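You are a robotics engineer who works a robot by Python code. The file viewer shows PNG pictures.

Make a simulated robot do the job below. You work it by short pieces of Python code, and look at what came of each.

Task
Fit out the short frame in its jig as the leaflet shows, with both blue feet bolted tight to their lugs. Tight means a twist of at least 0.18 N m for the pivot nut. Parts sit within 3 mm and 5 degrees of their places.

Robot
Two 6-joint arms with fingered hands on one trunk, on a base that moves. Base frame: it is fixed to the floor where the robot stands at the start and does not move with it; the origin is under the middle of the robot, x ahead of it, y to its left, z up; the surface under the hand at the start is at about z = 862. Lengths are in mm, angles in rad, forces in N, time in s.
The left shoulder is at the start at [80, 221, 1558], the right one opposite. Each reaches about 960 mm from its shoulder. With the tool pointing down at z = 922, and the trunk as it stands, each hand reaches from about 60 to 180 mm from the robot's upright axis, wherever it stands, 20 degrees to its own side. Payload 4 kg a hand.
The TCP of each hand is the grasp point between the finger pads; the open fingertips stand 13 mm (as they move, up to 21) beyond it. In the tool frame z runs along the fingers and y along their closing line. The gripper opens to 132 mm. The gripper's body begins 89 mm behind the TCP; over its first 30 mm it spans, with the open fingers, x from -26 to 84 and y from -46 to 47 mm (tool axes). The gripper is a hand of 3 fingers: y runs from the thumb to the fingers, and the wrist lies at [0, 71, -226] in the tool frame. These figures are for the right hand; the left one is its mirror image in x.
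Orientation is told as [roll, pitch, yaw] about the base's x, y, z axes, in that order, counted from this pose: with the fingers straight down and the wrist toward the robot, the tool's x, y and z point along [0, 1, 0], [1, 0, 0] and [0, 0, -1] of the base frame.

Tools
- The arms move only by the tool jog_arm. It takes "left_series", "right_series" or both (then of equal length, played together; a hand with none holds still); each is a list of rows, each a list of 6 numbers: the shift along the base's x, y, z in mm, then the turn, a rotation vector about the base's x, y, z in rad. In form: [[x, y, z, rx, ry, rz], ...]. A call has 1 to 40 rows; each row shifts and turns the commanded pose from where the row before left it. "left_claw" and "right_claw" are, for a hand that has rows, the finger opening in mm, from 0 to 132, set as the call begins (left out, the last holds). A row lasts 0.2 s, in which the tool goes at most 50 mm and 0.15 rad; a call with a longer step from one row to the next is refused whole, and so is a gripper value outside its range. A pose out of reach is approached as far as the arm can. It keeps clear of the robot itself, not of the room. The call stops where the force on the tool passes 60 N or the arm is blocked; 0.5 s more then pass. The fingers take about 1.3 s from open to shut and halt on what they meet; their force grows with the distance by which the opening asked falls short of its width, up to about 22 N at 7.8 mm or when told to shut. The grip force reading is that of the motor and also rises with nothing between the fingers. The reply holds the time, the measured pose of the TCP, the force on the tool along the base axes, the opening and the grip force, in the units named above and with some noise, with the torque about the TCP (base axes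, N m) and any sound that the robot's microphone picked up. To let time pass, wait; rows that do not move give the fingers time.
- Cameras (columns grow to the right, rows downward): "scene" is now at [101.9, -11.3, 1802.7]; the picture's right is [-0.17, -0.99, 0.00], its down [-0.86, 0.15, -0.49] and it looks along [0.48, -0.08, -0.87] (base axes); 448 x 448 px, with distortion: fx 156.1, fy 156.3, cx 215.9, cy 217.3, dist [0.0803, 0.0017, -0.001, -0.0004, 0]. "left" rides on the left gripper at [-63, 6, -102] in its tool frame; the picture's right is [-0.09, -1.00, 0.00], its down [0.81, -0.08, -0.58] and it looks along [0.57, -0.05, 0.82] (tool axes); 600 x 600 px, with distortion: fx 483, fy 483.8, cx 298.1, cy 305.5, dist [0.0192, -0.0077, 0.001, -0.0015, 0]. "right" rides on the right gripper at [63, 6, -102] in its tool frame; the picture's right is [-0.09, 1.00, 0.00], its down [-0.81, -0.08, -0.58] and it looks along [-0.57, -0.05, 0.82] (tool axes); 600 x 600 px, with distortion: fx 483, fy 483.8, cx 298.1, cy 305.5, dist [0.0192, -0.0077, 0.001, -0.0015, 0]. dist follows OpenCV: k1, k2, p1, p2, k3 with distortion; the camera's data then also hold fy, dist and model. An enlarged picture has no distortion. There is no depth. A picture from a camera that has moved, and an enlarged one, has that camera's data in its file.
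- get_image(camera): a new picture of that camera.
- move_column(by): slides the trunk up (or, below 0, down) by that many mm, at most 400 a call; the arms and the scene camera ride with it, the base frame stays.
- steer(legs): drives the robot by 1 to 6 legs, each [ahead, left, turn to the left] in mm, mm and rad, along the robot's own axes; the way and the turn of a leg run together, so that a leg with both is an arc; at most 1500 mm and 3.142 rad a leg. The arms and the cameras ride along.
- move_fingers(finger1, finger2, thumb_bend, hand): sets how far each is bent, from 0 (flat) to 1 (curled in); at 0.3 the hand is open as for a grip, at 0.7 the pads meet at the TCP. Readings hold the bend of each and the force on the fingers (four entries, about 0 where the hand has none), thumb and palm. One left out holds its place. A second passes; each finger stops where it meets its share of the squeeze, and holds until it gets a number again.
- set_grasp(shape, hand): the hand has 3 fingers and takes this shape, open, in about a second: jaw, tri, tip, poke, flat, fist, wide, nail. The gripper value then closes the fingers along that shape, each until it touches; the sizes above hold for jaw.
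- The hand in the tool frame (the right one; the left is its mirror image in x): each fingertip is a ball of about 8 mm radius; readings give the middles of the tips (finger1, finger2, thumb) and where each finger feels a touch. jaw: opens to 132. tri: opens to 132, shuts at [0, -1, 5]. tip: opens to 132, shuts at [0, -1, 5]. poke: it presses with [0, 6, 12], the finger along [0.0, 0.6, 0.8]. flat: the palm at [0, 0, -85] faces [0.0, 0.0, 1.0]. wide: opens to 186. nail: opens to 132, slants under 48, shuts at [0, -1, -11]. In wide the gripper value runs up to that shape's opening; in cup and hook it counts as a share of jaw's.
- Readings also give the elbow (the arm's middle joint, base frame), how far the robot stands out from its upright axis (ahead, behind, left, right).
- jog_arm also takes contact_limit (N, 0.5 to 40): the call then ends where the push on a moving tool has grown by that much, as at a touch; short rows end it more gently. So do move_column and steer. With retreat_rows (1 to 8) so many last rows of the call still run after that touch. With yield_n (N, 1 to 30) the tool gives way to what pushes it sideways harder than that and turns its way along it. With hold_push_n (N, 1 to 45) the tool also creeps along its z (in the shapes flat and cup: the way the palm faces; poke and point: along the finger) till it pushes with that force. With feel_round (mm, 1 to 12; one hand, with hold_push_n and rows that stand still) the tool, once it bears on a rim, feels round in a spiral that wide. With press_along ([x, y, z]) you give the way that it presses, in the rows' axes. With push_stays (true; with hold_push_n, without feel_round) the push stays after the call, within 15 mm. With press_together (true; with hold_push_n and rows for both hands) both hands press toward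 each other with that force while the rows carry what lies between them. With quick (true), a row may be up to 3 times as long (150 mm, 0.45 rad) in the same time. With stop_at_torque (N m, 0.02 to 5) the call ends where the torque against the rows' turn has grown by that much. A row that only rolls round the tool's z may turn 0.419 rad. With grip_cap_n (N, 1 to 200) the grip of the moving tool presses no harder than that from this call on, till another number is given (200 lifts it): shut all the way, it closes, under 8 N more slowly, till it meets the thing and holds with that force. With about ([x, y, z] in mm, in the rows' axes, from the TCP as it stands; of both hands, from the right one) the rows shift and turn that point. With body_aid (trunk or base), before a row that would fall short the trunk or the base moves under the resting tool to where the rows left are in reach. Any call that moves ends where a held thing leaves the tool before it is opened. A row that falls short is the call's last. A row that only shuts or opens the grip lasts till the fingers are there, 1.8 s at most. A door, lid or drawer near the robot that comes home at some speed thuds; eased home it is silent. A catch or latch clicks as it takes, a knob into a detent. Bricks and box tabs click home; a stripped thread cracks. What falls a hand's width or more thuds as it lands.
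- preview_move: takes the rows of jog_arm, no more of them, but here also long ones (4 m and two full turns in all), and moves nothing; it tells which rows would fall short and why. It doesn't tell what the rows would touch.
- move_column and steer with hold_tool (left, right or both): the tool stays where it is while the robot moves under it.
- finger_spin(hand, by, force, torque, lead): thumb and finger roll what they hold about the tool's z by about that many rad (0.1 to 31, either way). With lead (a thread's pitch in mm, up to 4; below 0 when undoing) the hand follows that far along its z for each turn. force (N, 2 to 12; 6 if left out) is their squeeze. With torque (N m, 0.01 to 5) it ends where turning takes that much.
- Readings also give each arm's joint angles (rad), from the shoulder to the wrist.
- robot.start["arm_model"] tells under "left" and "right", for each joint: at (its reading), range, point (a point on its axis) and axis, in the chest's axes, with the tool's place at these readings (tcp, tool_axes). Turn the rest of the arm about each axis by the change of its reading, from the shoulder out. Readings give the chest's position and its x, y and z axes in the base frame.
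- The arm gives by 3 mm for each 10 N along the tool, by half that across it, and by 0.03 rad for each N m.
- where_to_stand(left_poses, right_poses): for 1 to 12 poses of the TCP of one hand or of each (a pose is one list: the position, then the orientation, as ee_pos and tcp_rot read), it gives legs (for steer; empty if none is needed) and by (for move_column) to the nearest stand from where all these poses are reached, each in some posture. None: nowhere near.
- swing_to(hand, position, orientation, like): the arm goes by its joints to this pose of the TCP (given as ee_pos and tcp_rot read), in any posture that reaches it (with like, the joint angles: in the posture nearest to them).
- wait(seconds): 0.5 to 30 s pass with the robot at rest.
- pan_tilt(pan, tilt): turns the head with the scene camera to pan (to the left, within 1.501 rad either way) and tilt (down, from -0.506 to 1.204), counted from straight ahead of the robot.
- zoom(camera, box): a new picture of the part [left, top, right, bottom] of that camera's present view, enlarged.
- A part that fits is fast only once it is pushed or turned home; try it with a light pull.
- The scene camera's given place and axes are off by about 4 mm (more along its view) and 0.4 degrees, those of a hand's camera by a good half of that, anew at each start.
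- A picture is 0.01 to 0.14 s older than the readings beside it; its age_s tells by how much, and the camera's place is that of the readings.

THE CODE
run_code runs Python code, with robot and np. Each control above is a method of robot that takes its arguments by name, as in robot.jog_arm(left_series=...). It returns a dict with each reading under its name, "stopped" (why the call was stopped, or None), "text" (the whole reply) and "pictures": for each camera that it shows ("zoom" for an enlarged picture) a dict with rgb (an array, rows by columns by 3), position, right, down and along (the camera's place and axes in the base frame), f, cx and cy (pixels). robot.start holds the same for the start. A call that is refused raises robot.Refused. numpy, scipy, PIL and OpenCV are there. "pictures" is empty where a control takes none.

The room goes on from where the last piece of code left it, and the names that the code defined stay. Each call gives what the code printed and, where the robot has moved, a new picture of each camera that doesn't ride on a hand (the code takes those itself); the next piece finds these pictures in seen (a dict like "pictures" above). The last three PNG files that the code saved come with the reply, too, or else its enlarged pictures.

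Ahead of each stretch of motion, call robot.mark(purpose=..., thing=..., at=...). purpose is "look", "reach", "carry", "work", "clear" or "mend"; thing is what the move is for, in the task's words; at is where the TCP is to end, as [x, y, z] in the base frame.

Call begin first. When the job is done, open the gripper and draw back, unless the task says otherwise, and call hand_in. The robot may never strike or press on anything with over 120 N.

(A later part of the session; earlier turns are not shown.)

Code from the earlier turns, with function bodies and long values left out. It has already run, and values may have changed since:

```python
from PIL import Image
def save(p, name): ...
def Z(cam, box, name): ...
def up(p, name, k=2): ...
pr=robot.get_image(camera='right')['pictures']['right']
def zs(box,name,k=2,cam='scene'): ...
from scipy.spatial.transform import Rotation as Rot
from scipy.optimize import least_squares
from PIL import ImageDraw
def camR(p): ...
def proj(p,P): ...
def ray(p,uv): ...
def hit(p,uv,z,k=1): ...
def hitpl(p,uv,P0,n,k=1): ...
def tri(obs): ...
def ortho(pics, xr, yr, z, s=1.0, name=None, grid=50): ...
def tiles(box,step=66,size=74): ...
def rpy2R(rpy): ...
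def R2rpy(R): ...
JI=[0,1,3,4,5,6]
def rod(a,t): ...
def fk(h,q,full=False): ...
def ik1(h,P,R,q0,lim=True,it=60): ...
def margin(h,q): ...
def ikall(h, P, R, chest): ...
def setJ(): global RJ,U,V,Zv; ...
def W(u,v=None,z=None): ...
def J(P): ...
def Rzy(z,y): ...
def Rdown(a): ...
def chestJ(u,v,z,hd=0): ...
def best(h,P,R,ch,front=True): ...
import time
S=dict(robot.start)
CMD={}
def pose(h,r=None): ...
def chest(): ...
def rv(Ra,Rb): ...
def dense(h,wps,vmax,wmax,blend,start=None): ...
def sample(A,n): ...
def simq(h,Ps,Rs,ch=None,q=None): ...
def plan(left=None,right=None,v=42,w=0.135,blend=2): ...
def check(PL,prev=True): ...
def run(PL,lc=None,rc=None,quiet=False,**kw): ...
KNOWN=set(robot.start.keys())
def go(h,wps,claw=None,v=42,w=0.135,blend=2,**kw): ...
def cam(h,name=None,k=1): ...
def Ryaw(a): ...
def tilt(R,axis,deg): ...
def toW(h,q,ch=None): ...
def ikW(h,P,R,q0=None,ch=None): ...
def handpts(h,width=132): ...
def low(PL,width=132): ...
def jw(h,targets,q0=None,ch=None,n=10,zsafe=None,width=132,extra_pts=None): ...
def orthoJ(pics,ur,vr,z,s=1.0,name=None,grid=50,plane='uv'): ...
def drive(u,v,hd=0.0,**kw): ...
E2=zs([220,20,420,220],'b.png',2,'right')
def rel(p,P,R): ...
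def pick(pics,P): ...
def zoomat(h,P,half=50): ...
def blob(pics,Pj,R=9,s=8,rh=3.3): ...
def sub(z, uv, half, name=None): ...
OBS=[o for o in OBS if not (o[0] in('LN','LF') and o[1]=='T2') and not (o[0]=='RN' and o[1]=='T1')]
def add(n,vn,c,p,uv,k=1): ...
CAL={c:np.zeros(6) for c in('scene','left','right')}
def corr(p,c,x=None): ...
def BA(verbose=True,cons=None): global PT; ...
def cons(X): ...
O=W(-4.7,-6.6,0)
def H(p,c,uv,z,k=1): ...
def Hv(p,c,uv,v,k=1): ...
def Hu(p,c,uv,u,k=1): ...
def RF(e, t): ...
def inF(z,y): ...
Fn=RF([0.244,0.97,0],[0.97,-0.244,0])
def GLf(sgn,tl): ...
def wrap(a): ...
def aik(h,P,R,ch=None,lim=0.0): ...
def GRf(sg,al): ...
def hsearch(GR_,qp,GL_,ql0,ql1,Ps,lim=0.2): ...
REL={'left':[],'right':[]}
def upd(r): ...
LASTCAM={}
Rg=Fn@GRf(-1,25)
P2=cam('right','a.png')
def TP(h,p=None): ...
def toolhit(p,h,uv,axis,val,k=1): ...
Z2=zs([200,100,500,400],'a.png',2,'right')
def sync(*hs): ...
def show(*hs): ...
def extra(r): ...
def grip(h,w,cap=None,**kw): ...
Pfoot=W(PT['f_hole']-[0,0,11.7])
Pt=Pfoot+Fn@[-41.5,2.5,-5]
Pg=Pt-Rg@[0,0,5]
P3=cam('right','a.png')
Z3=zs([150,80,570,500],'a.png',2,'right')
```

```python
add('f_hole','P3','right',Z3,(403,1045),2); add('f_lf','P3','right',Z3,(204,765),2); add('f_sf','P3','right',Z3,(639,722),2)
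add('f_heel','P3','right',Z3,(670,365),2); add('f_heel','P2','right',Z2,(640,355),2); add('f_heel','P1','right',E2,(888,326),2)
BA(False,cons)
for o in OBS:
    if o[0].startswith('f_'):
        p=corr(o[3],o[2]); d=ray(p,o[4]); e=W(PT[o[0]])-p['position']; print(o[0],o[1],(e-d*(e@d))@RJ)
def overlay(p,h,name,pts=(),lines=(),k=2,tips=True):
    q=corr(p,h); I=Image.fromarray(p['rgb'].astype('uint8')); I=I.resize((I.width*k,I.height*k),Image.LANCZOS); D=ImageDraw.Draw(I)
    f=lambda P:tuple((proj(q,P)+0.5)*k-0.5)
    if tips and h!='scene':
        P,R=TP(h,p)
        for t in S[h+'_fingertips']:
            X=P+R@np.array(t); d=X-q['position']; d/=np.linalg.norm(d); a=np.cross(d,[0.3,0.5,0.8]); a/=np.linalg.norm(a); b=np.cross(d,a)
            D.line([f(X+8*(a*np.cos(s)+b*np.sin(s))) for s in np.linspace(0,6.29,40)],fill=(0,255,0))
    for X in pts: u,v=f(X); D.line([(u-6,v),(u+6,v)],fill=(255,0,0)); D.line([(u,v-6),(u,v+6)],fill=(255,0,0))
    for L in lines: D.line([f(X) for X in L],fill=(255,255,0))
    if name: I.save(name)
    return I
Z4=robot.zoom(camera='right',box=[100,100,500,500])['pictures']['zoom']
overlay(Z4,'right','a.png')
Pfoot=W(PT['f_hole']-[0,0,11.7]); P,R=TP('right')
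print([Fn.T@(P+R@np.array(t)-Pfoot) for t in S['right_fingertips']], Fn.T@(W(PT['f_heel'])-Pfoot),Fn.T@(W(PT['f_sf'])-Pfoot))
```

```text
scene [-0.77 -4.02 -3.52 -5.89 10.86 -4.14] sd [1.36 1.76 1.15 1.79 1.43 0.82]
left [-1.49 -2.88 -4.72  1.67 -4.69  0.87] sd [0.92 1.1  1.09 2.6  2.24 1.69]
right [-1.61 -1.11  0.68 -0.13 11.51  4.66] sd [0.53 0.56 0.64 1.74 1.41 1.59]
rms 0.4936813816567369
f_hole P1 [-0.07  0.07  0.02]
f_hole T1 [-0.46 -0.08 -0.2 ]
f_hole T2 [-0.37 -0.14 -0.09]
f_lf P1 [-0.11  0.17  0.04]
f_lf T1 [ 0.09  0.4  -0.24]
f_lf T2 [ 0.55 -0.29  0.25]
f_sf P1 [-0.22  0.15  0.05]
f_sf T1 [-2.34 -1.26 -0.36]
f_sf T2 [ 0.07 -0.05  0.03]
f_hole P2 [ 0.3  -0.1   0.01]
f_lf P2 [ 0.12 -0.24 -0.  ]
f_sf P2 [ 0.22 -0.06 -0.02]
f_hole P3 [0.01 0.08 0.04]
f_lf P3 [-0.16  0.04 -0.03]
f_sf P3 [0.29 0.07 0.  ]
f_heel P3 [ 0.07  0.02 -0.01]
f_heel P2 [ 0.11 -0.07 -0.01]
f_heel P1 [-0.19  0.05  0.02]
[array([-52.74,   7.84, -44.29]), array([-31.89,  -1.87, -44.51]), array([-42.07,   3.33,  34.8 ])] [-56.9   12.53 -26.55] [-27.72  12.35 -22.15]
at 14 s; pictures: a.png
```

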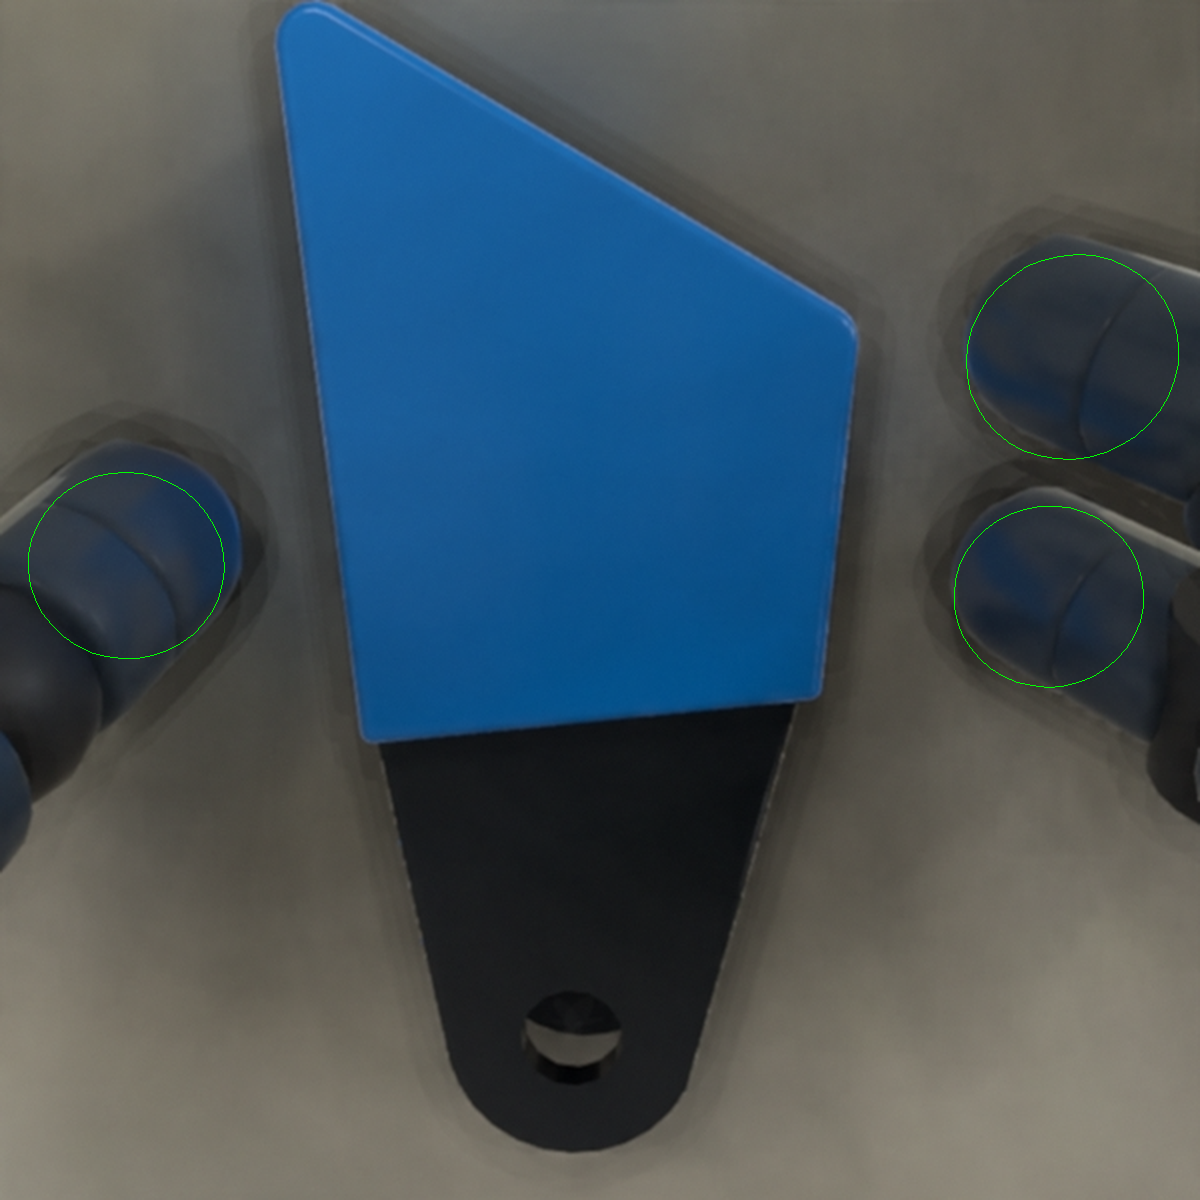

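```python
go('right',[(CMD['right'][0]+Fn@[2.2,0,0],None)],claw=50,blend=0,quiet=True)
r=grip('right',0,cap=16)
Z5=robot.zoom(camera='right',box=[100,100,500,500])['pictures']['zoom']
overlay(Z5,'right','a.png',k=1);
```

```text
right J [-238.48 -424.46  869.91] err [ 1.83 -0.77 -0.31] rot err [ 0.15  0.07 -0.04] F [0.21 0.06 0.3 ] T [ 0.02 -0.01  0.01] w 35.6 g 16.0 [8.2, 6.6, 0.1, 0.0, 15.0, 0.1] q [-0.27 -0.26  1.61 -0.79 -0.99 -2.47]
 t 16.2 stopped: None
   > left_mean force: [-0.04, -0.12, -0.18]
   > right_mean force: [-0.01, 0.05, -0.01]
   > right_touch: [[11.8, 21.2, 5.2], [-11.0, 19.1, 4.7], [0.1, -18.9, 2.6]]
   tips [[11.7, 27.0, 5.7], [-12.4, 24.1, 4.7], [-0.8, -25.2, 3.6]]
at 16 s; pictures: scene, a.png
```

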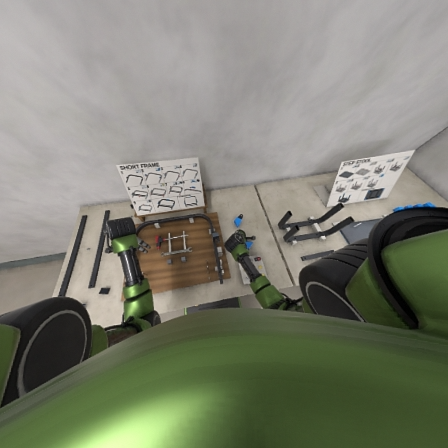

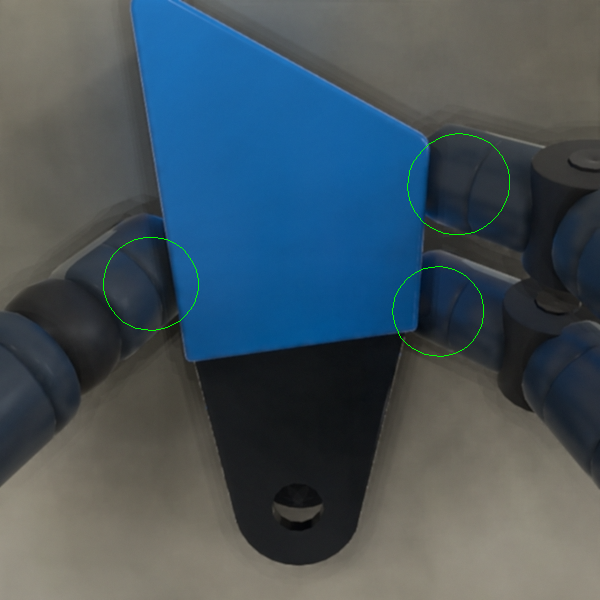

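```python
def Tmul(A,B): return (A[0]+A[1]@B[0],A[1]@B[1])
def Tinv(A): return (-A[1].T@A[0],A[1].T)
def seg(a,b,r,n=None):
    a,b=np.array(a,float),np.array(b,float); n=n or max(2,int(np.linalg.norm(b-a)/(r*0.6))+1)
    return [np.r_[a+(b-a)*s,r] for s in np.linspace(0,1,n)]
def hspheres(h,w=60):
    s=1 if h=='right' else -1; y=w/2+8; L=[]
    for x,sg in((12,1),(-12,1),(0,-1)):
        L+=seg([x,sg*y,5],[x,sg*(y+11),-12],8.5)+seg([x,sg*(y+11),-12],[x,sg*(y*0.55+34),-42],10)+seg([x,sg*(y*0.55+34),-42],[x,sg*30,-92],10.5)
    L+=seg([0,-18,-115],[0,18,-115],30)+seg([0,10,-130],[0,71,-226],42)+seg([s*20,6,-125],[s*66,6,-108],10)+[np.array([s*68,6,-108,21.])]+seg([-20,71,-226],[20,71,-226],50)
    return np.array(L)
def spheresW(h,P,R,q,w=60,ch=None):
    Hs=hspheres(h,w); X=np.c_[Hs[:,:3]@R.T+P,Hs[:,3]]
    if q is not None:
        ch=ch or chest(); Rc=rod(Zv,ch[3]); _,_,pts,_=fk(h,q,True); pts=pts@Rc.T+np.array(ch[:3])
        X=np.vstack([X,np.array(seg(pts[2],pts[4],50)),np.array(seg(pts[1],pts[2],60))])
    return X
ENV={'table':[(-512,225),(-2000,615),(0,851)],'board':[(-408,32),(-288,288),(0,862.4)],
 'legL':[(-437,-60),(223.5,237.5),(0,922)],'legR':[(-437,-60),(-237.5,-223.5),(0,922)],'bow':[(-7,7),(-180,180),(0,922)],
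 'cornL':[(-60,0),(180,237),(0,922)],'cornR':[(-60,0),(-237,-180),(0,922)],
 'boxL':[(-187,-163),(225,261),(920,957.5)],'boxR':[(-187,-163),(-261,-225),(920,957.5)],
 'lugL':[(-220,-187),(246,262),(927,947)],'lugR':[(-220,-187),(-262,-246),(927,947)],
 'pinsL':[(-400,-300),(160,172),(0,935)],'pinsR':[(-400,-300),(-172,-160),(0,935)],
 'tools':[(-280,-75),(-95,130),(0,903)],'tray':[(-455,-310),(-490,-345),(0,900)],
 'leaf1':[(45,300),(-225,225),(0,1010)],'leaf2':[(75,300),(-225,225),(0,1100)],'leaf3':[(105,300),(-225,225),(0,1260)],
 'stool':[(-300,-40),(-1100,-620),(0,1010)],'wall':[(232,999),(-3000,3000),(0,3000)]}
def envdist(X,skip=()):
    Pj=(X[:,:3]-O)@RJ; out={}
    for n,b in ENV.items():
        if n in skip: continue
        b=np.array(b); d=np.linalg.norm(np.maximum(np.maximum(b[:,0]-Pj,Pj-b[:,1]),0),axis=1)-X[:,3]; out[n]=d.min()
    return out
def clear(PL,w=None,held=None,q0=None,ch=None,thr=25):
    w=w or {}; n=len(next(iter(PL.values()))[0]); Xs={}
    for h in('left','right'):
        q=np.array(S[h+'_joint angles'] if not q0 or h not in q0 else q0[h],float); L=[]
        for i in range(n+1):
            P,R=(PL[h][1][i],PL[h][2][i]) if h in PL else CMD[h]
            q,_=ikW(h,P,R,q,ch); X=spheresW(h,P,R,q,w.get(h,S[h+'_width']),ch)
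            if held and h in held: X=np.vstack([X,np.c_[held[h][:,:3]@R.T+P,held[h][:,3]]])
            L.append(X)
        Xs[h]=L
        if h in PL:
            D=[envdist(X) for X in L]; print(h,'near:',{k:(int(min(d[k] for d in D)),int(np.argmin([d[k] for d in D]))) for k in ENV if min(d[k] for d in D)<thr})
    dd=[(np.linalg.norm(a[:,None,:3]-b[None,:,:3],axis=2)-a[:,None,3]-b[None,:,3]).min() for a,b in zip(Xs['left'],Xs['right'])]
    print('arm-arm min %.0f at row %d of %d'%(min(dd),np.argmin(dd),n))
FOOTS=np.array(seg([0,0,0],[-70,0,2],17)+seg([-30,0,-10],[-55,0,-14],17))
def heldS(T,Sp): return np.c_[Sp[:,:3]@T[1].T+T[0],Sp[:,3]]
TRf=Tmul(Tinv(TP('right')),(Pfoot,Fn))     # foot in right tool
def Fho(az,el,roll):
    e=np.array([np.cos(np.radians(az))*np.cos(np.radians(el)),np.sin(np.radians(az))*np.cos(np.radians(el)),np.sin(np.radians(el))])
    return RF(e,[0,0,1])@rod(np.array([1.,0,0]),np.radians(roll))
F1h=Fho(135,-30,60); HO=(W(-190,-190,1060)-F1h@[-45,0,0],F1h)
TR=Tmul(HO,Tinv(TRf))
GLo=(np.array([-60,0,4.5])-GLf(1,0)@[0,0,5],GLf(1,0))   # left tool in foot
TL=Tmul(HO,GLo); TLpre=(TL[0]-TL[1][:,2]*60,TL[1])
sync()
up1=(CMD['right'][0]+[0,0,70],CMD['right'][1]); q1,_=ikW('right',*up1)
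PL=plan(right=[up1]+jw('right',[TR+([-.87,-.39,1.89,-1.53,-.52,-2.46],)],q0=q1,width=40),left=jw('left',[TLpre+([-.19,.14,1.6,.58,-1.5,-2.2],)],width=50))
check(PL); clear(PL,{'left':50},{'right':heldS(TRf,FOOTS)})
XL=spheresW('left',*TL,None,24); XR=spheresW('right',*TR,None,36)
print('at hand-over',(np.linalg.norm(XL[:,None,:3]-XR[None,:,:3],axis=2)-XL[:,None,3]-XR[None,:,3]).min())
XL=spheresW('left',*TL,None,46)
print('at hand-over open',(np.linalg.norm(XL[:,None,:3]-XR[None,:,:3],axis=2)-XL[:,None,3]-XR[None,:,3]).min())
```

```text
left 14 rows; end q [-0.06  0.18  1.65  0.61 -1.66 -2.28] min margin 0.35@13 max err 0.000 dq 0.10
right 14 rows; end q [-1.01 -0.41  1.9  -1.53 -0.65 -2.44] min margin 0.39@2 max err 0.000 dq 0.11
every row is in reach
left fingertips at the last pose, as now bent (base frame): [[703.0, -300.0, 1145.0], [720.0, -312.0, 1157.0], [808.0, -282.0, 1040.0]]
right fingertips at the last pose, as now bent (base frame): [[719.0, -372.0, 1056.0], [711.0, -357.0, 1038.0], [728.0, -321.0, 1070.0]]
left near: {}
right near: {'table': (-4, 0), 'tray': (19, 0)}
arm-arm min 15 at row 14 of 14
at hand-over 2.9159277571702944
at hand-over open 7.024129060810235
at 16 s; pictures: scene
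```

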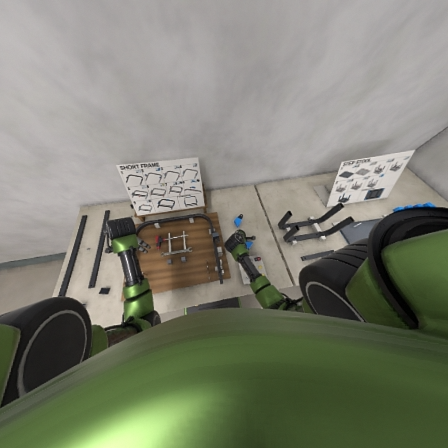

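```python
robot.mark(purpose='carry',thing='blue foot',at=TR[0].tolist())
r=run(PL,lc=46)
time.sleep(0.5)
FP=np.array([(-26.8,14.6),(-81.5,14.6),(-83.3,12.3),(-56.3,-26.8),(-27.5,-22.2),(-26.8,14.6)])
def footlines(T):
    L=[]
    for l in(12,-12):
        L.append([[e,l,t] for e,t in FP]); le=l*11.5/12
        L.append([[4.2*np.cos(a),le,4.2*np.sin(a)] for a in np.linspace(0,6.29,20)])
        L.append([[-26.5,le,13.1]]+[[10.3*np.cos(a),le,10.3*np.sin(a)] for a in np.linspace(1.47,-1.2,12)]+[[-27.3,le,-20.2]])
    for e,t in FP[[0,1,3,4]]: L.append([[e,12,t],[e,-12,t]])
    return [np.array(x)@T[1].T+T[0] for x in L]
def both(lines,name='a.png',box=(100,100,500,500),pts=()):
    out={}; I=Image.new('RGB',(1600,800))
    for i,h in enumerate(('left','right')):
        z=robot.zoom(camera=h,box=list(box))['pictures']['zoom']; out[h]=z; LASTCAM[h]=z
        I.paste(overlay(z,h,None,pts=pts,lines=lines,k=2).resize((800,800),Image.LANCZOS),(800*i,0))
    I.save(name); return out
Hh=both(footlines(Tmul(TP('right'),TRf)),box=(50,0,550,500))
```

```text
left J [-149.72 -141.79 1097.65] err [0.82 2.55 0.05] rot err [ 0.08 -0.01  0.07] F [-0.23  0.45  0.1 ] T [ 0.01 -0.02 -0.02] w 46.3 g 0.1 [0.0, 0.0, 0.0, 0.0, 0.1, 0.0] q [-0.05  0.17  1.67  0.61 -1.67 -2.28]
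right J [-202.44 -187.26 1060.18] err [-2.16  0.66  0.33] rot err [ 0.02 -0.39  0.08] F [ 1.05 -0.39 -0.7 ] T [-0.06 -0.06  0.  ] w 35.6 g 16.3 [8.1, 6.9, 0.1, 0.1, 15.0, 0.0] q [-1.03 -0.41  1.91 -1.55 -0.67 -2.42]
 t 19.6 stopped: None
   > right_touch: [[11.7, 20.9, 5.1], [-10.7, 17.7, 4.8], [-0.5, -18.8, 3.3]]
at 20 s; pictures: scene, a.png
```

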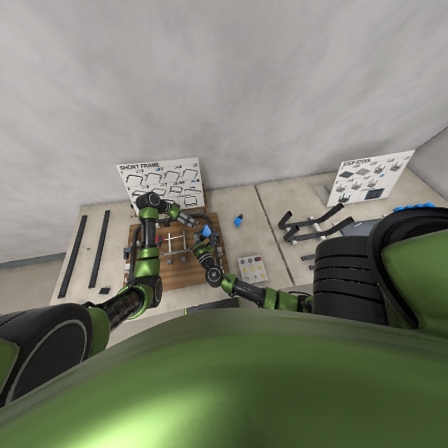

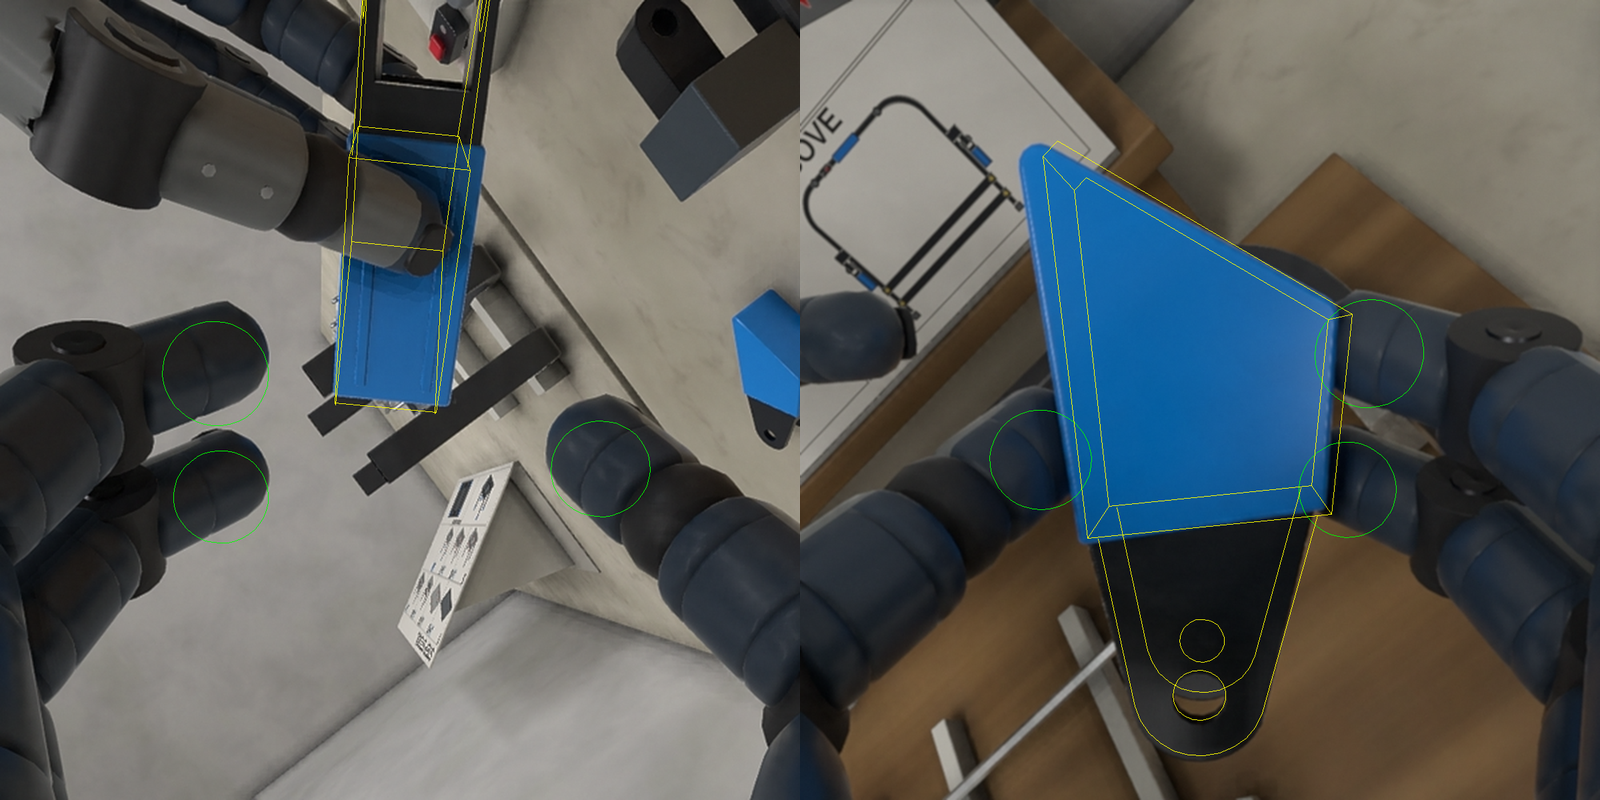

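```python
a1=zs([400,0,600,200],'a.png',2,'left')
a2_=zs([210,0,420,280],'b.png',2,'left')
a3=zs([150,60,450,500],'c.png',2,'right')
```

```text
at 20 s; pictures: a.png, b.png, c.png
```

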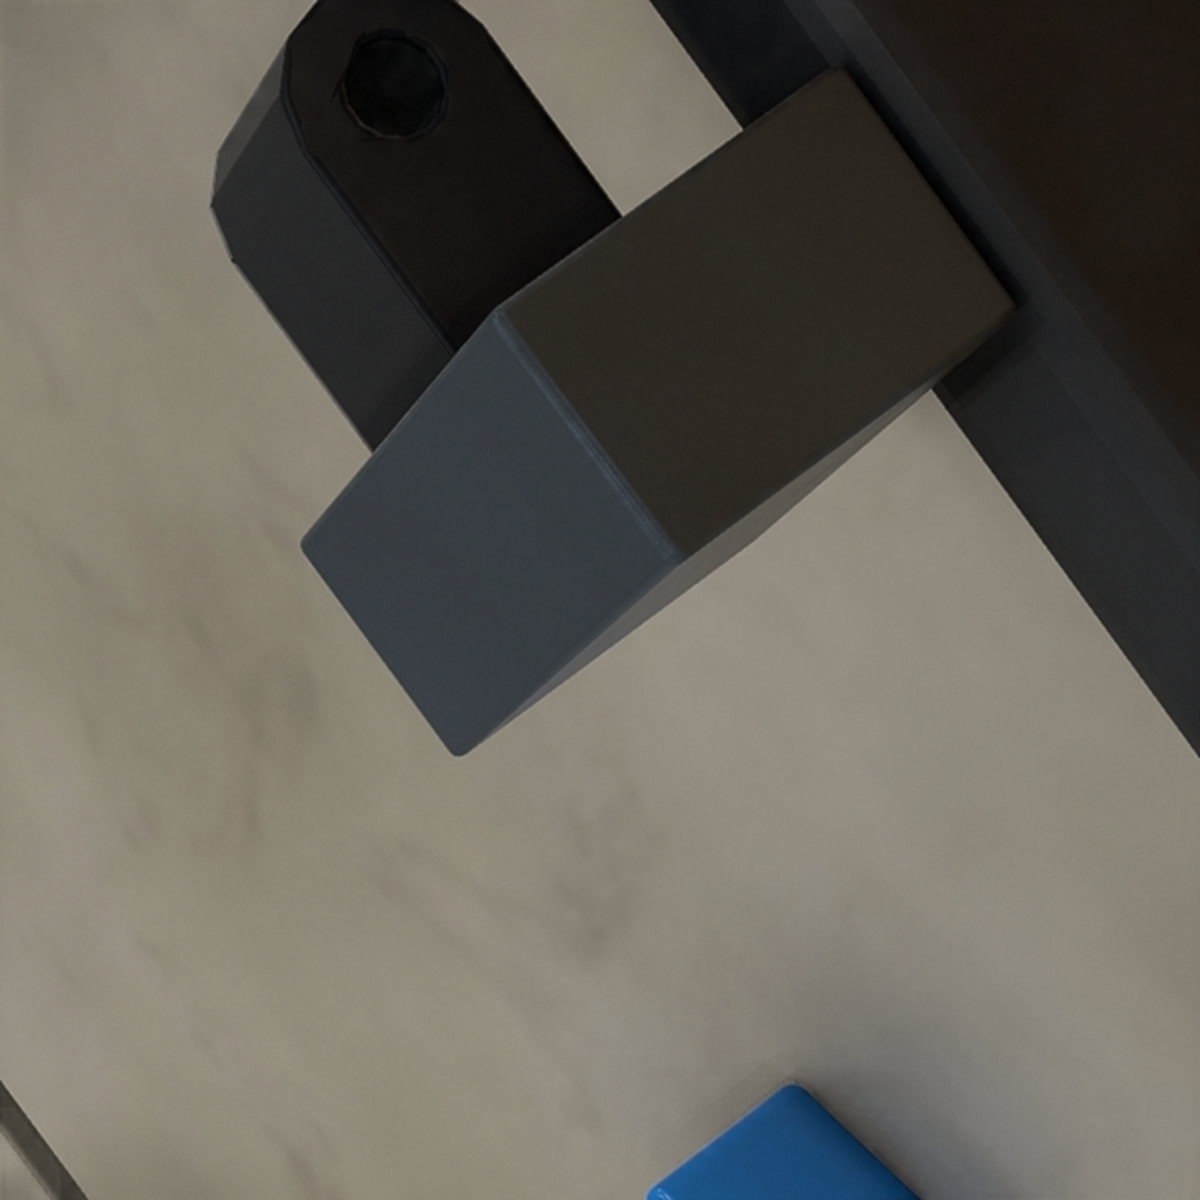

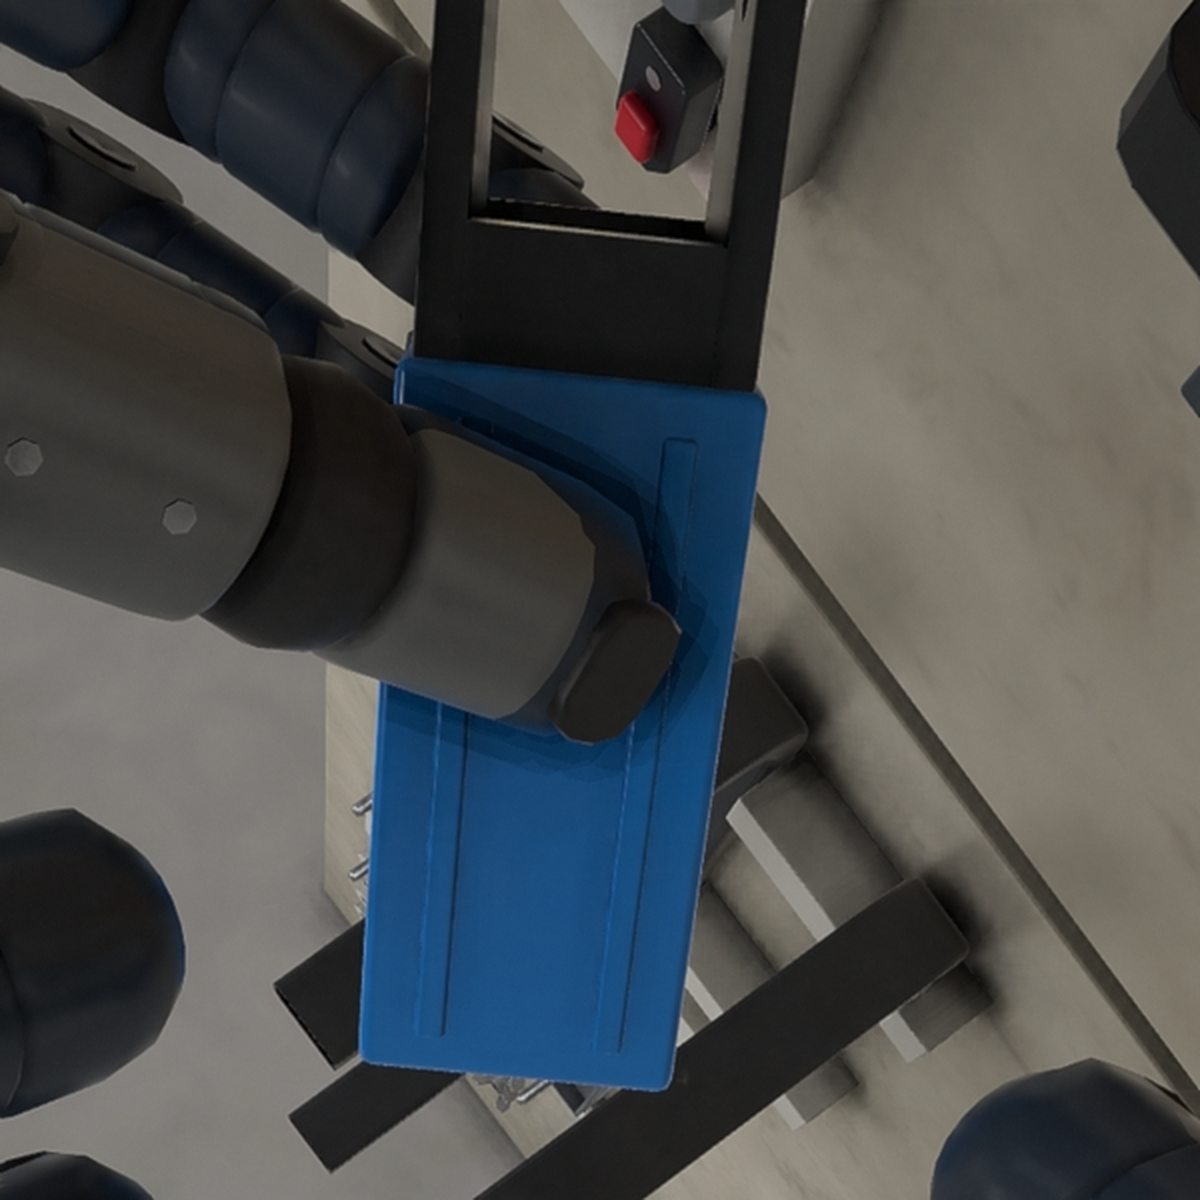

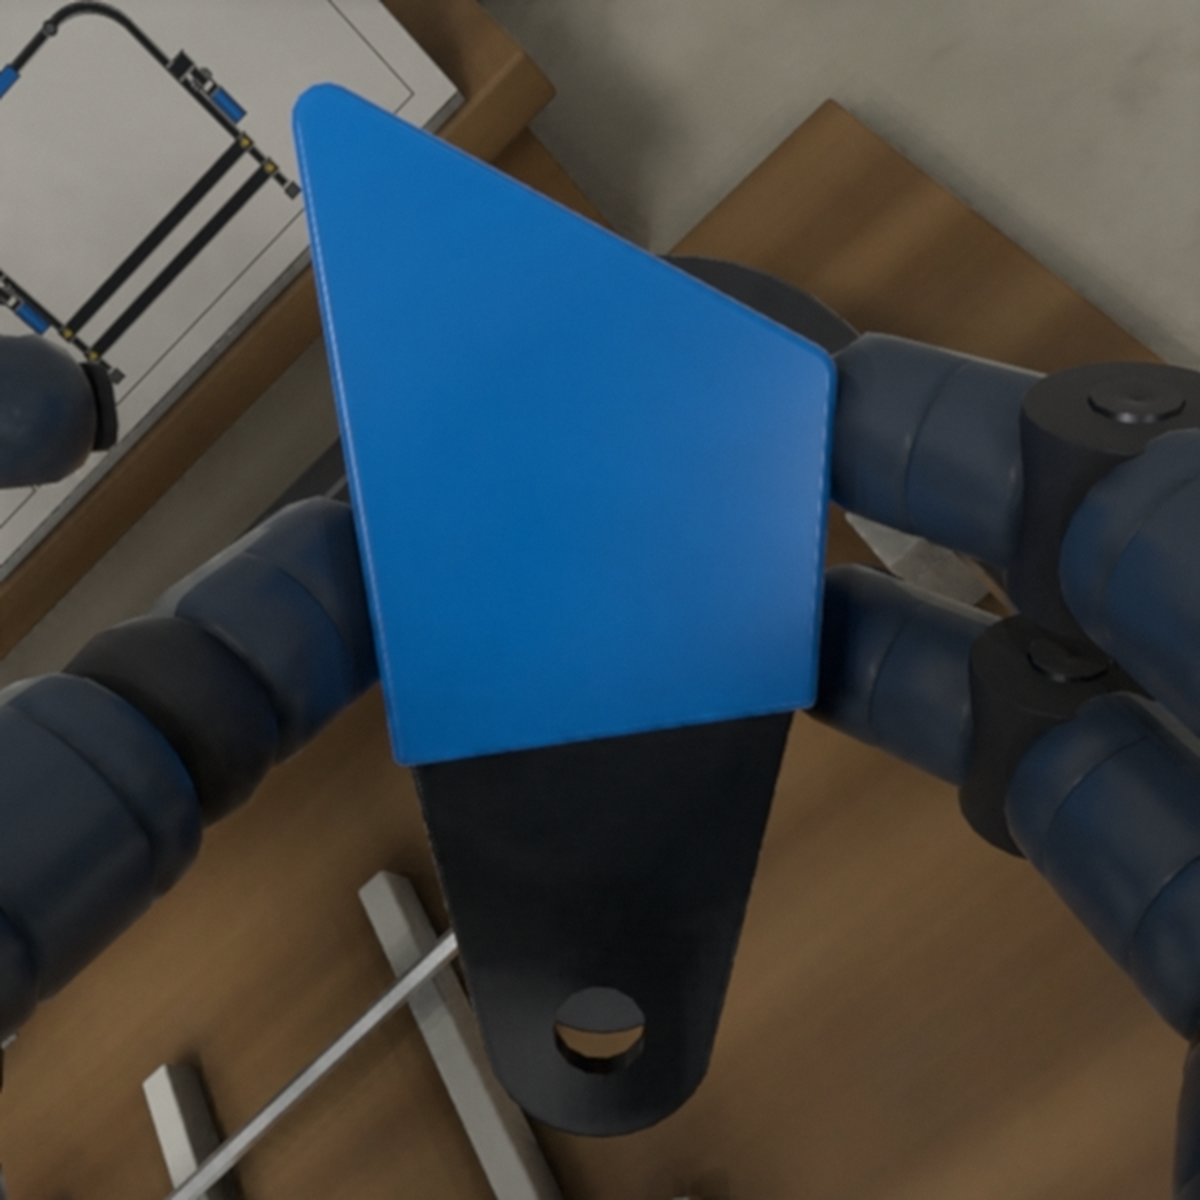

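```python
for n,uv in[('Rb_no',(300,545)),('Rb_fo',(457,757)),('Rb_fi',(680,560)),('Rb_ni',(501,307))]: add(n,'L2','left',a1,uv,2)
add('h_lf','L2','left',a2_,(399,359),2); add('h_lf','R4','right',a3,(395,766),2)
OBS=[o for o in OBS if not(o[0]=='f_sf' and o[1]=='T1') and not (o[0]=='Rr_ti' and o[1]=='T2')]
VN={}
def BA(verbose=True,cons=None,sp=0.25,sr=0.7):
    names=sorted({o[0] for o in OBS}); cs=['scene','left','right']; vs=sorted({o[1] for o in OBS}); X0={}
    for n in names:
        ob=[(corr(o[3],o[2]),o[4]) for o in OBS if o[0]==n]
        X0[n]=J(tri(ob)[0]) if len({o[1] for o in OBS if o[0]==n})>1 else J(hit(ob[0][0],ob[0][1],918))
    ix={n:i for i,n in enumerate(names)}; dl=[];Rm=[];po=[];ci=[];pi=[];sg=[];vi=[]
    for o in OBS:
        p=o[3]; R_=camR(p).T; U_,_,Vt=np.linalg.svd(R_); R_=U_@Vt
        d=np.linalg.solve(camR(p).T,ray(p,o[4])); dl.append(d/np.linalg.norm(d)); Rm.append(R_); po.append(p['position']); ci.append(cs.index(o[2])); pi.append(ix[o[0]]); vi.append(vs.index(o[1]))
        sg.append(o[5] if len(o)>5 else (0.45 if o[2]=='scene' else 0.2))
    dl,Rm,po,ci,pi,sg,vi=map(np.array,(dl,Rm,po,ci,pi,sg,vi)); nv=len(vs)
    def ro(x):
        C=x[:18].reshape(3,6); Vn=x[18:18+6*nv].reshape(nv,6); X=x[18+6*nv:].reshape(-1,3); CC=C[ci]+Vn[vi]; Rc=Rot.from_rotvec(CC[:,3:]/1000).as_matrix()
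        d=np.einsum('nij,njk,nk->ni',Rm,Rc,dl); o=po+np.einsum('nij,nj->ni',Rm,CC[:,:3]); e=(O+X[pi]@RJ.T)-o
        return e-d*np.sum(e*d,1)[:,None],C,X,Vn
    def f(x):
        e,C,X,Vn=ro(x); r=[(e/sg[:,None]).ravel(),C[0]/[3,3,5,5,5,5],C[1]/[1.5,1.5,2.5,3,3,3],C[2]/[1.5,1.5,2.5,3,3,3],(Vn/[sp,sp,sp,sr,sr,sr]).ravel()]
        r.append(np.array(cons({n:X[ix[n]] for n in names})) if cons else np.zeros(0))
        return np.concatenate(r)
    x0=np.r_[np.concatenate([CAL[c] for c in cs]),np.zeros(6*nv),np.concatenate([X0[n] for n in names])]
    s=least_squares(f,x0,loss='soft_l1',f_scale=2.5); e,C,X,Vn=ro(s.x)
    sd=np.sqrt(np.diag(np.linalg.inv(s.jac.T@s.jac)))
    for i,c in enumerate(cs):
        CAL[c]=C[i].copy(); print(c,C[i],'sd',sd[6*i:6*i+6])
    global PT; PT={n:X[ix[n]].copy() for n in names}
    if verbose:
        for n in names: print(n,PT[n],[(o[1],round(float(np.linalg.norm(e[k])),1)) for k,o in enumerate(OBS) if o[0]==n])
    print('rms %.2f'%np.sqrt((e**2).sum(1).mean()),'view shifts',{v:round(float(np.linalg.norm(Vn[i,:3])),1) for i,v in enumerate(vs)})
BA(True,cons)
def pnp(obs,T0,prior=(3,0.15),free=None):
    # obs: (picture, cam, pixel(k=2), model point)
    def T(x): return (T0[0]+x[:3],Rot.from_rotvec(x[3:6]).as_matrix()@T0[1])
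    Q=[(corr(p,c),ray(corr(p,c),(np.array(uv)+.5)/2-.5),m) for p,c,uv,m in obs]
    def f(x):
        t=T(x); r=[]
        for q,d,m in Q:
            mm=np.array(m(x[6:]) if callable(m) else m,float); e=t[0]+t[1]@mm-q['position']; r+=list((e-d*(e@d))/0.2)
        return np.r_[r,x[:3]/prior[0],x[3:6]/prior[1]]
    s=least_squares(f,np.r_[np.zeros(6),free if free is not None else []]); print('pnp res',np.linalg.norm(f(s.x)[:-6].reshape(-1,3),axis=1)*0.2,'shift',s.x[:3]@RJ,'rot',T0[1].T@s.x[3:6]*57.3,s.x[6:]); return T(s.x)
Tf=pnp([(a2_,'left',(398,359),lambda x:(-26.6,x[0],14.5)),(a2_,'left',(768,395),lambda x:(-26.6,-x[0],14.5)),(a2_,'left',(359,1063),lambda x:(-83,x[0],13.5)),(a2_,'left',(671,1091),lambda x:(-83,-x[0],13.5)),
   (a3,'right',(600,1030),lambda x:(0,x[0]-.5,0)),(a3,'right',(395,766),lambda x:(-26.6,x[0],14.5)),(a3,'right',(816,706),lambda x:(-27.5,x[0],-22.2)),(a3,'right',(833,360),lambda x:(-56.7,x[0],-26.6))],Tmul(TP('right'),TRf),free=[12.])
for uv in[(421,212),(470,218),(725,244),(777,250)]: print(Tf[1].T@(hitpl(corr(a2_,'left'),uv,Tf[0]+Tf[1]@[0,0,12.3],Tf[1][:,2],2)-Tf[0]))
```

```text
scene [ 0.47 -3.59  1.04 -5.13  9.26 -2.99] sd [1.49 1.83 1.16 1.86 1.53 1.12]
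left [-1.59 -1.68 -3.05  2.51 -7.43 -0.57] sd [0.9  0.84 0.66 2.35 2.24 1.54]
right [-0.37  0.39  1.77  0.15  5.41  2.04] sd [0.6  0.49 0.58 1.74 2.29 1.8 ]
BC [ -1.83  -0.75 920.44] [('T1', 0.2), ('T2', 0.3), ('PL', 0.0)]
BL [ -2.22 133.75 920.44] [('T1', 0.2), ('T2', 0.1), ('PL', 0.1)]
BR [  -1.6  -135.42  920.37] [('T1', 0.3), ('T2', 0.0), ('PL', 0.1), ('P1', 0.2)]
LF [-322.1   228.85  920.44] [('T1', 0.0)]
LN [-376.93  228.85  920.44] [('T1', 0.0)]
Lb_fi [-165.14  222.79  956.83] [('PL', 0.1), ('T1', 0.4)]
Lb_fo [-165.2   258.69  956.83] [('PL', 0.1), ('T1', 0.5)]
Lb_ni [-188.18  222.95  956.85] [('PL', 0.1), ('T1', 0.4)]
Lb_no [-188.25  258.55  956.84] [('PL', 0.0), ('T1', 0.2)]
RF [-322.68 -231.4   920.52] [('T1', 0.7), ('T2', 0.4), ('pr', 0.1)]
RN [-377.5  -231.1   920.45] [('T2', 0.0), ('pr', 0.0)]
Rb_fi [-164.05 -225.14  956.79] [('P1', 0.0), ('T1', 0.7), ('T2', 0.2), ('L2', 0.1)]
Rb_fo [-164.43 -261.18  956.89] [('P1', 0.3), ('T1', 0.6), ('T2', 0.4), ('L2', 0.5)]
Rb_ni [-187.   -225.28  956.77] [('P1', 0.3), ('T1', 0.7), ('T2', 0.4), ('L2', 0.4)]
Rb_no [-187.06 -261.44  956.96] [('P1', 0.3), ('T1', 0.5), ('T2', 0.4), ('L2', 0.1)]
Rl_ri [-187.78 -246.28  946.07] [('P1', 0.0), ('T1', 0.0), ('T2', 0.2)]
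Rl_ro [-187.86 -261.79  946.26] [('P1', 0.1), ('T1', 0.7), ('T2', 0.2)]
Rr_Vo [-267.56 -265.67  908.29] [('P1', 0.1), ('T1', 0.4), ('T2', 0.6)]
Rr_fi [-238.36 -242.33  913.97] [('P1', 0.1), ('T1', 0.5), ('T2', 0.2)]
Rr_fo [-238.67 -265.92  913.45] [('P1', 0.1), ('T1', 0.7), ('T2', 0.1)]
Rr_ti [-281.43 -241.02  925.29] [('P1', 0.0), ('T1', 0.2)]
Rr_to [-281.19 -265.95  926.14] [('P1', 0.1), ('T1', 0.4), ('T2', 0.9)]
f_heel [-265.5  -436.13  875.6 ] [('P3', 0.1), ('P2', 0.1), ('P1', 0.0)]
f_hole [-226.04 -387.55  874.85] [('P1', 0.1), ('T1', 0.6), ('T2', 0.5), ('P2', 0.2), ('P3', 0.1)]
f_lf [-218.8  -417.31  875.85] [('P1', 0.2), ('T1', 0.5), ('T2', 0.7), ('P2', 0.1), ('P3', 0.1)]
f_sf [-254.26 -409.01  875.29] [('P1', 0.2), ('T2', 0.2), ('P2', 0.0), ('P3', 0.2)]
h_lf [-206.84 -165.32 1066.25] [('L2', 0.2), ('R4', 0.2)]
rms 0.33 view shifts {'L2': 0.2, 'P1': 0.7, 'P2': 0.3, 'P3': 0.5, 'PL': 0.3, 'R4': 0.3, 'T1': 0.1, 'T2': 0.1, 'pr': 0.2}
pnp res [0.18 0.24 0.56 0.42 0.33 0.55 0.42 0.13] shift [-1.02  0.78 -1.43] rot [-0.55  2.32  0.38] [13.33]
[-17.18  12.37  12.3 ]
[-17.24   8.94  12.3 ]
[-17.25  -9.    12.3 ]
[-17.29 -12.68  12.3 ]
at 20 s; pictures: none, as the robot has not moved
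```

```python
def footlines(T):
    L=[]
    for l in(13.3,-13.3):
        L.append([[e,l,t] for e,t in FP]); le=l*12.5/13.3
        L.append([[4.2*np.cos(a),le,4.2*np.sin(a)] for a in np.linspace(0,6.29,20)])
        L.append([[-26.5,le,13.1]]+[[10.3*np.cos(a),le,10.3*np.sin(a)] for a in np.linspace(1.47,-1.2,12)]+[[-27.3,le,-20.2]])
        L.append([[-17.2,np.sign(l)*9,12.3],[1,np.sign(l)*9,10.3]])
    for e,t in FP[[0,1,3,4]]: L.append([[e,13.3,t],[e,-13.3,t]])
    return [np.array(x)@T[1].T+T[0] for x in L]
GLo=(np.array([-62,0,5.5])-GLf(1,0)@[0,0,5],GLf(1,0)); TL=Tmul(Tf,GLo)
sync()
PL=plan(left=[(TL[0]-TL[1][:,2]*30,TL[1]),TL],v=16)
check(PL,False); clear(PL)
robot.mark(purpose='reach',thing='blue foot',at=TL[0].tolist())
r=run(PL); time.sleep(0.4)
Hh=both(footlines(Tf),box=(50,0,550,500))
P,R=TP('left'); print([Tf[1].T@(P+R@np.array(t)-Tf[0]) for t in S['left_fingertips']])
```

```text
left 6 rows; end q [-0.16  0.09  1.68  0.59 -1.52 -2.2 ] min margin 0.36@0 max err 0.000 dq 0.04
left near: {}
arm-arm min 1 at row 3 of 6
left J [-178.26 -192.67 1072.7 ] err [-0.96 -4.29 -0.05] rot err [ 0.04  0.29 -0.01] F [-0.58 -0.41  0.5 ] T [0.03 0.   0.  ] w 46.3 g 0.1 [0.0, 0.1, 0.1, 0.0, 0.0, 0.0] q [-0.16  0.08  1.7   0.59 -1.53 -2.19]
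 t 21.2 stopped: None
   > right_touch: [[12.4, 20.6, 5.3], [-11.1, 17.8, 5.1], [-0.4, -18.7, 3.8]]
[array([-51.99,  31.82,   2.2 ]), array([-75.89,  31.92,   1.68]), array([-63.32, -31.33,   2.42])]
at 21 s; pictures: scene, a.png
```

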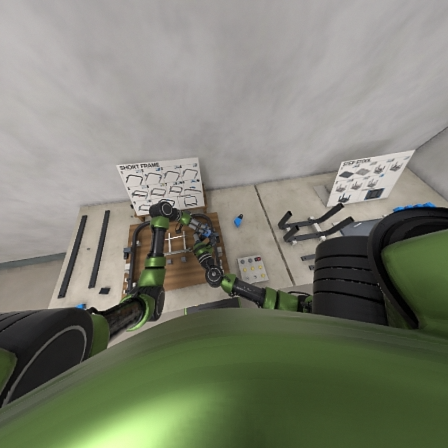

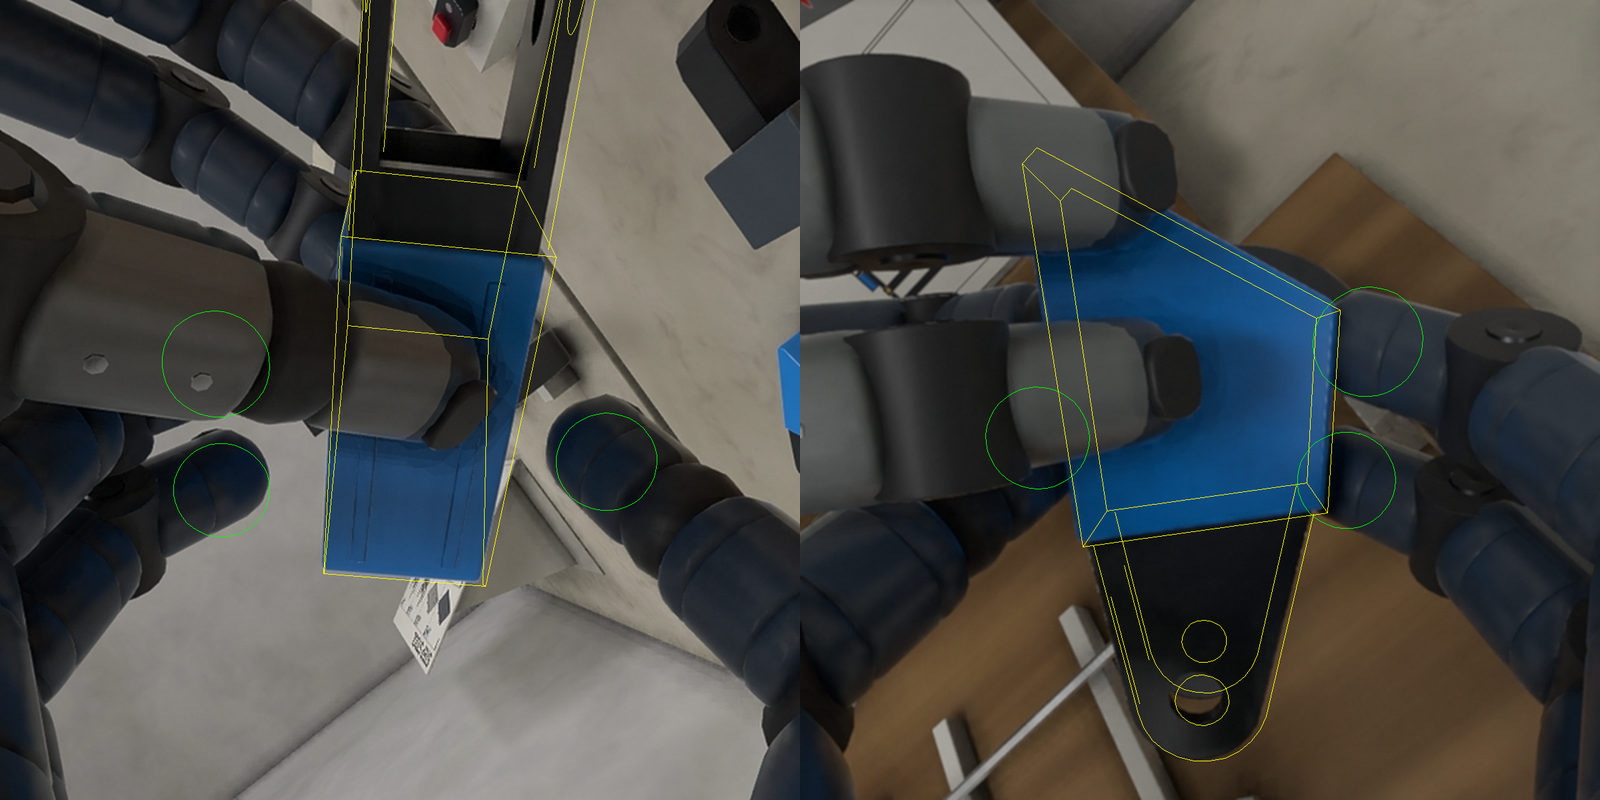

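```python
print(J(TP('left')[0]),J(TP('left',cam('left'))[0]),J(pose('left')[0]),J(TL[0]),S['chest position'],S['robot x, y, heading'])
print(J(TP('right')[0]),J(TP('right',cam('right'))[0]),J(pose('right')[0]),J(TR[0]))
for h in REL: print(np.array([x[0] for x in REL[h]]).round(1).tolist())
print(J(toW('left',np.array(S['left_joint angles']))[0]))
```

```text
[-178.26 -192.67 1072.7 ] [-178.26 -192.67 1072.7 ] [-178.37 -191.42 1072.5 ] [-177.3  -188.38 1072.75] [301.8, -390.7, 1559.2] [295.8, -391.4, 0.171]
[-202.19 -187.28 1060.59] [-202.19 -187.28 1060.59] [-201.28 -187.78 1060.6 ] [-200.28 -187.92 1059.84]
[[-64.4, 5.5, -102.0], [-63.8, 7.1, -100.3], [-63.7, 5.4, -101.7], [-63.8, 5.3, -101.7], [-63.7, 5.4, -101.7], [-63.7, 5.4, -101.7], [-64.4, 5.1, -102.9], [-63.0, 5.9, -100.6]]
[[63.6, 6.5, -101.1], [63.8, 5.0, -102.2], [64.9, 7.5, -102.8], [64.7, 5.7, -102.1], [64.6, 5.7, -102.2], [63.5, 6.0, -103.3], [63.6, 6.0, -103.3]]
[-180.85 -190.46 1077.05]
at 21 s; pictures: none, as the robot has not moved
```

```python
def nudge(h,d,w=None,claw=None,v=12,**kw):
    # shift the commanded pose by d (base axes) and rotation vector w
    P,R=CMD[h]; return go(h,[(P+np.asarray(d,float),R if w is None else Rot.from_rotvec(w).as_matrix()@R)],claw=claw,v=v,blend=0,**kw)
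nudge('left',Tf[1]@[1.5,0,4],claw=36,quiet=True)
P,R=TP('left'); print([Tf[1].T@(P+R@np.array(t)-Tf[0]) for t in S['left_fingertips']])
r=grip('left',0,cap=18); show('right')
```

```text
[array([-49.74,  27.22,   6.58]), array([-72.84,  26.91,   6.54]), array([-61.08, -25.34,   7.71])]
left J [-177.89 -187.49 1073.76] err [-1.25 -3.23  0.1 ] rot err [ 0.04  0.35 -0.07] F [-0.27 -0.36  0.4 ] T [-0.01  0.03 -0.05] w 23.3 g 17.3 [8.8, 9.0, 0.0, 0.0, 18.4, 0.0] q [-0.15  0.08  1.7   0.59 -1.53 -2.2 ]
 t 23.1 stopped: None
   > left_mean force: [-0.3, -0.31, 0.19]
   > left_touch: [[-10.8, 13.4, 5.3], [11.9, 13.2, 5.3], [0.0, -13.6, 3.1]]
   > right_mean force: [-0.19, 0.37, -0.24]
   > right_touch: [[12.2, 20.5, 4.5], [-11.4, 17.7, 4.6], [0.1, -19.9, 4.2]]
   tips [[-12.4, 19.1, 4.7], [11.8, 18.9, 5.0], [-0.4, -19.7, 2.5]]
right J [-201.66 -187.42 1060.18] err [ 0.78 -0.16  0.01] rot err [-0.05 -0.09  0.15] F [0.42 1.25 0.7 ] T [ 0.02 -0.02  0.  ] w 34.6 g 16.3 [7.5, 7.0, 0.1, 0.0, 15.5, 0.1] q [-1.03 -0.41  1.91 -1.55 -0.67 -2.42]
 t 23.1 stopped: None
at 23 s; pictures: scene
```

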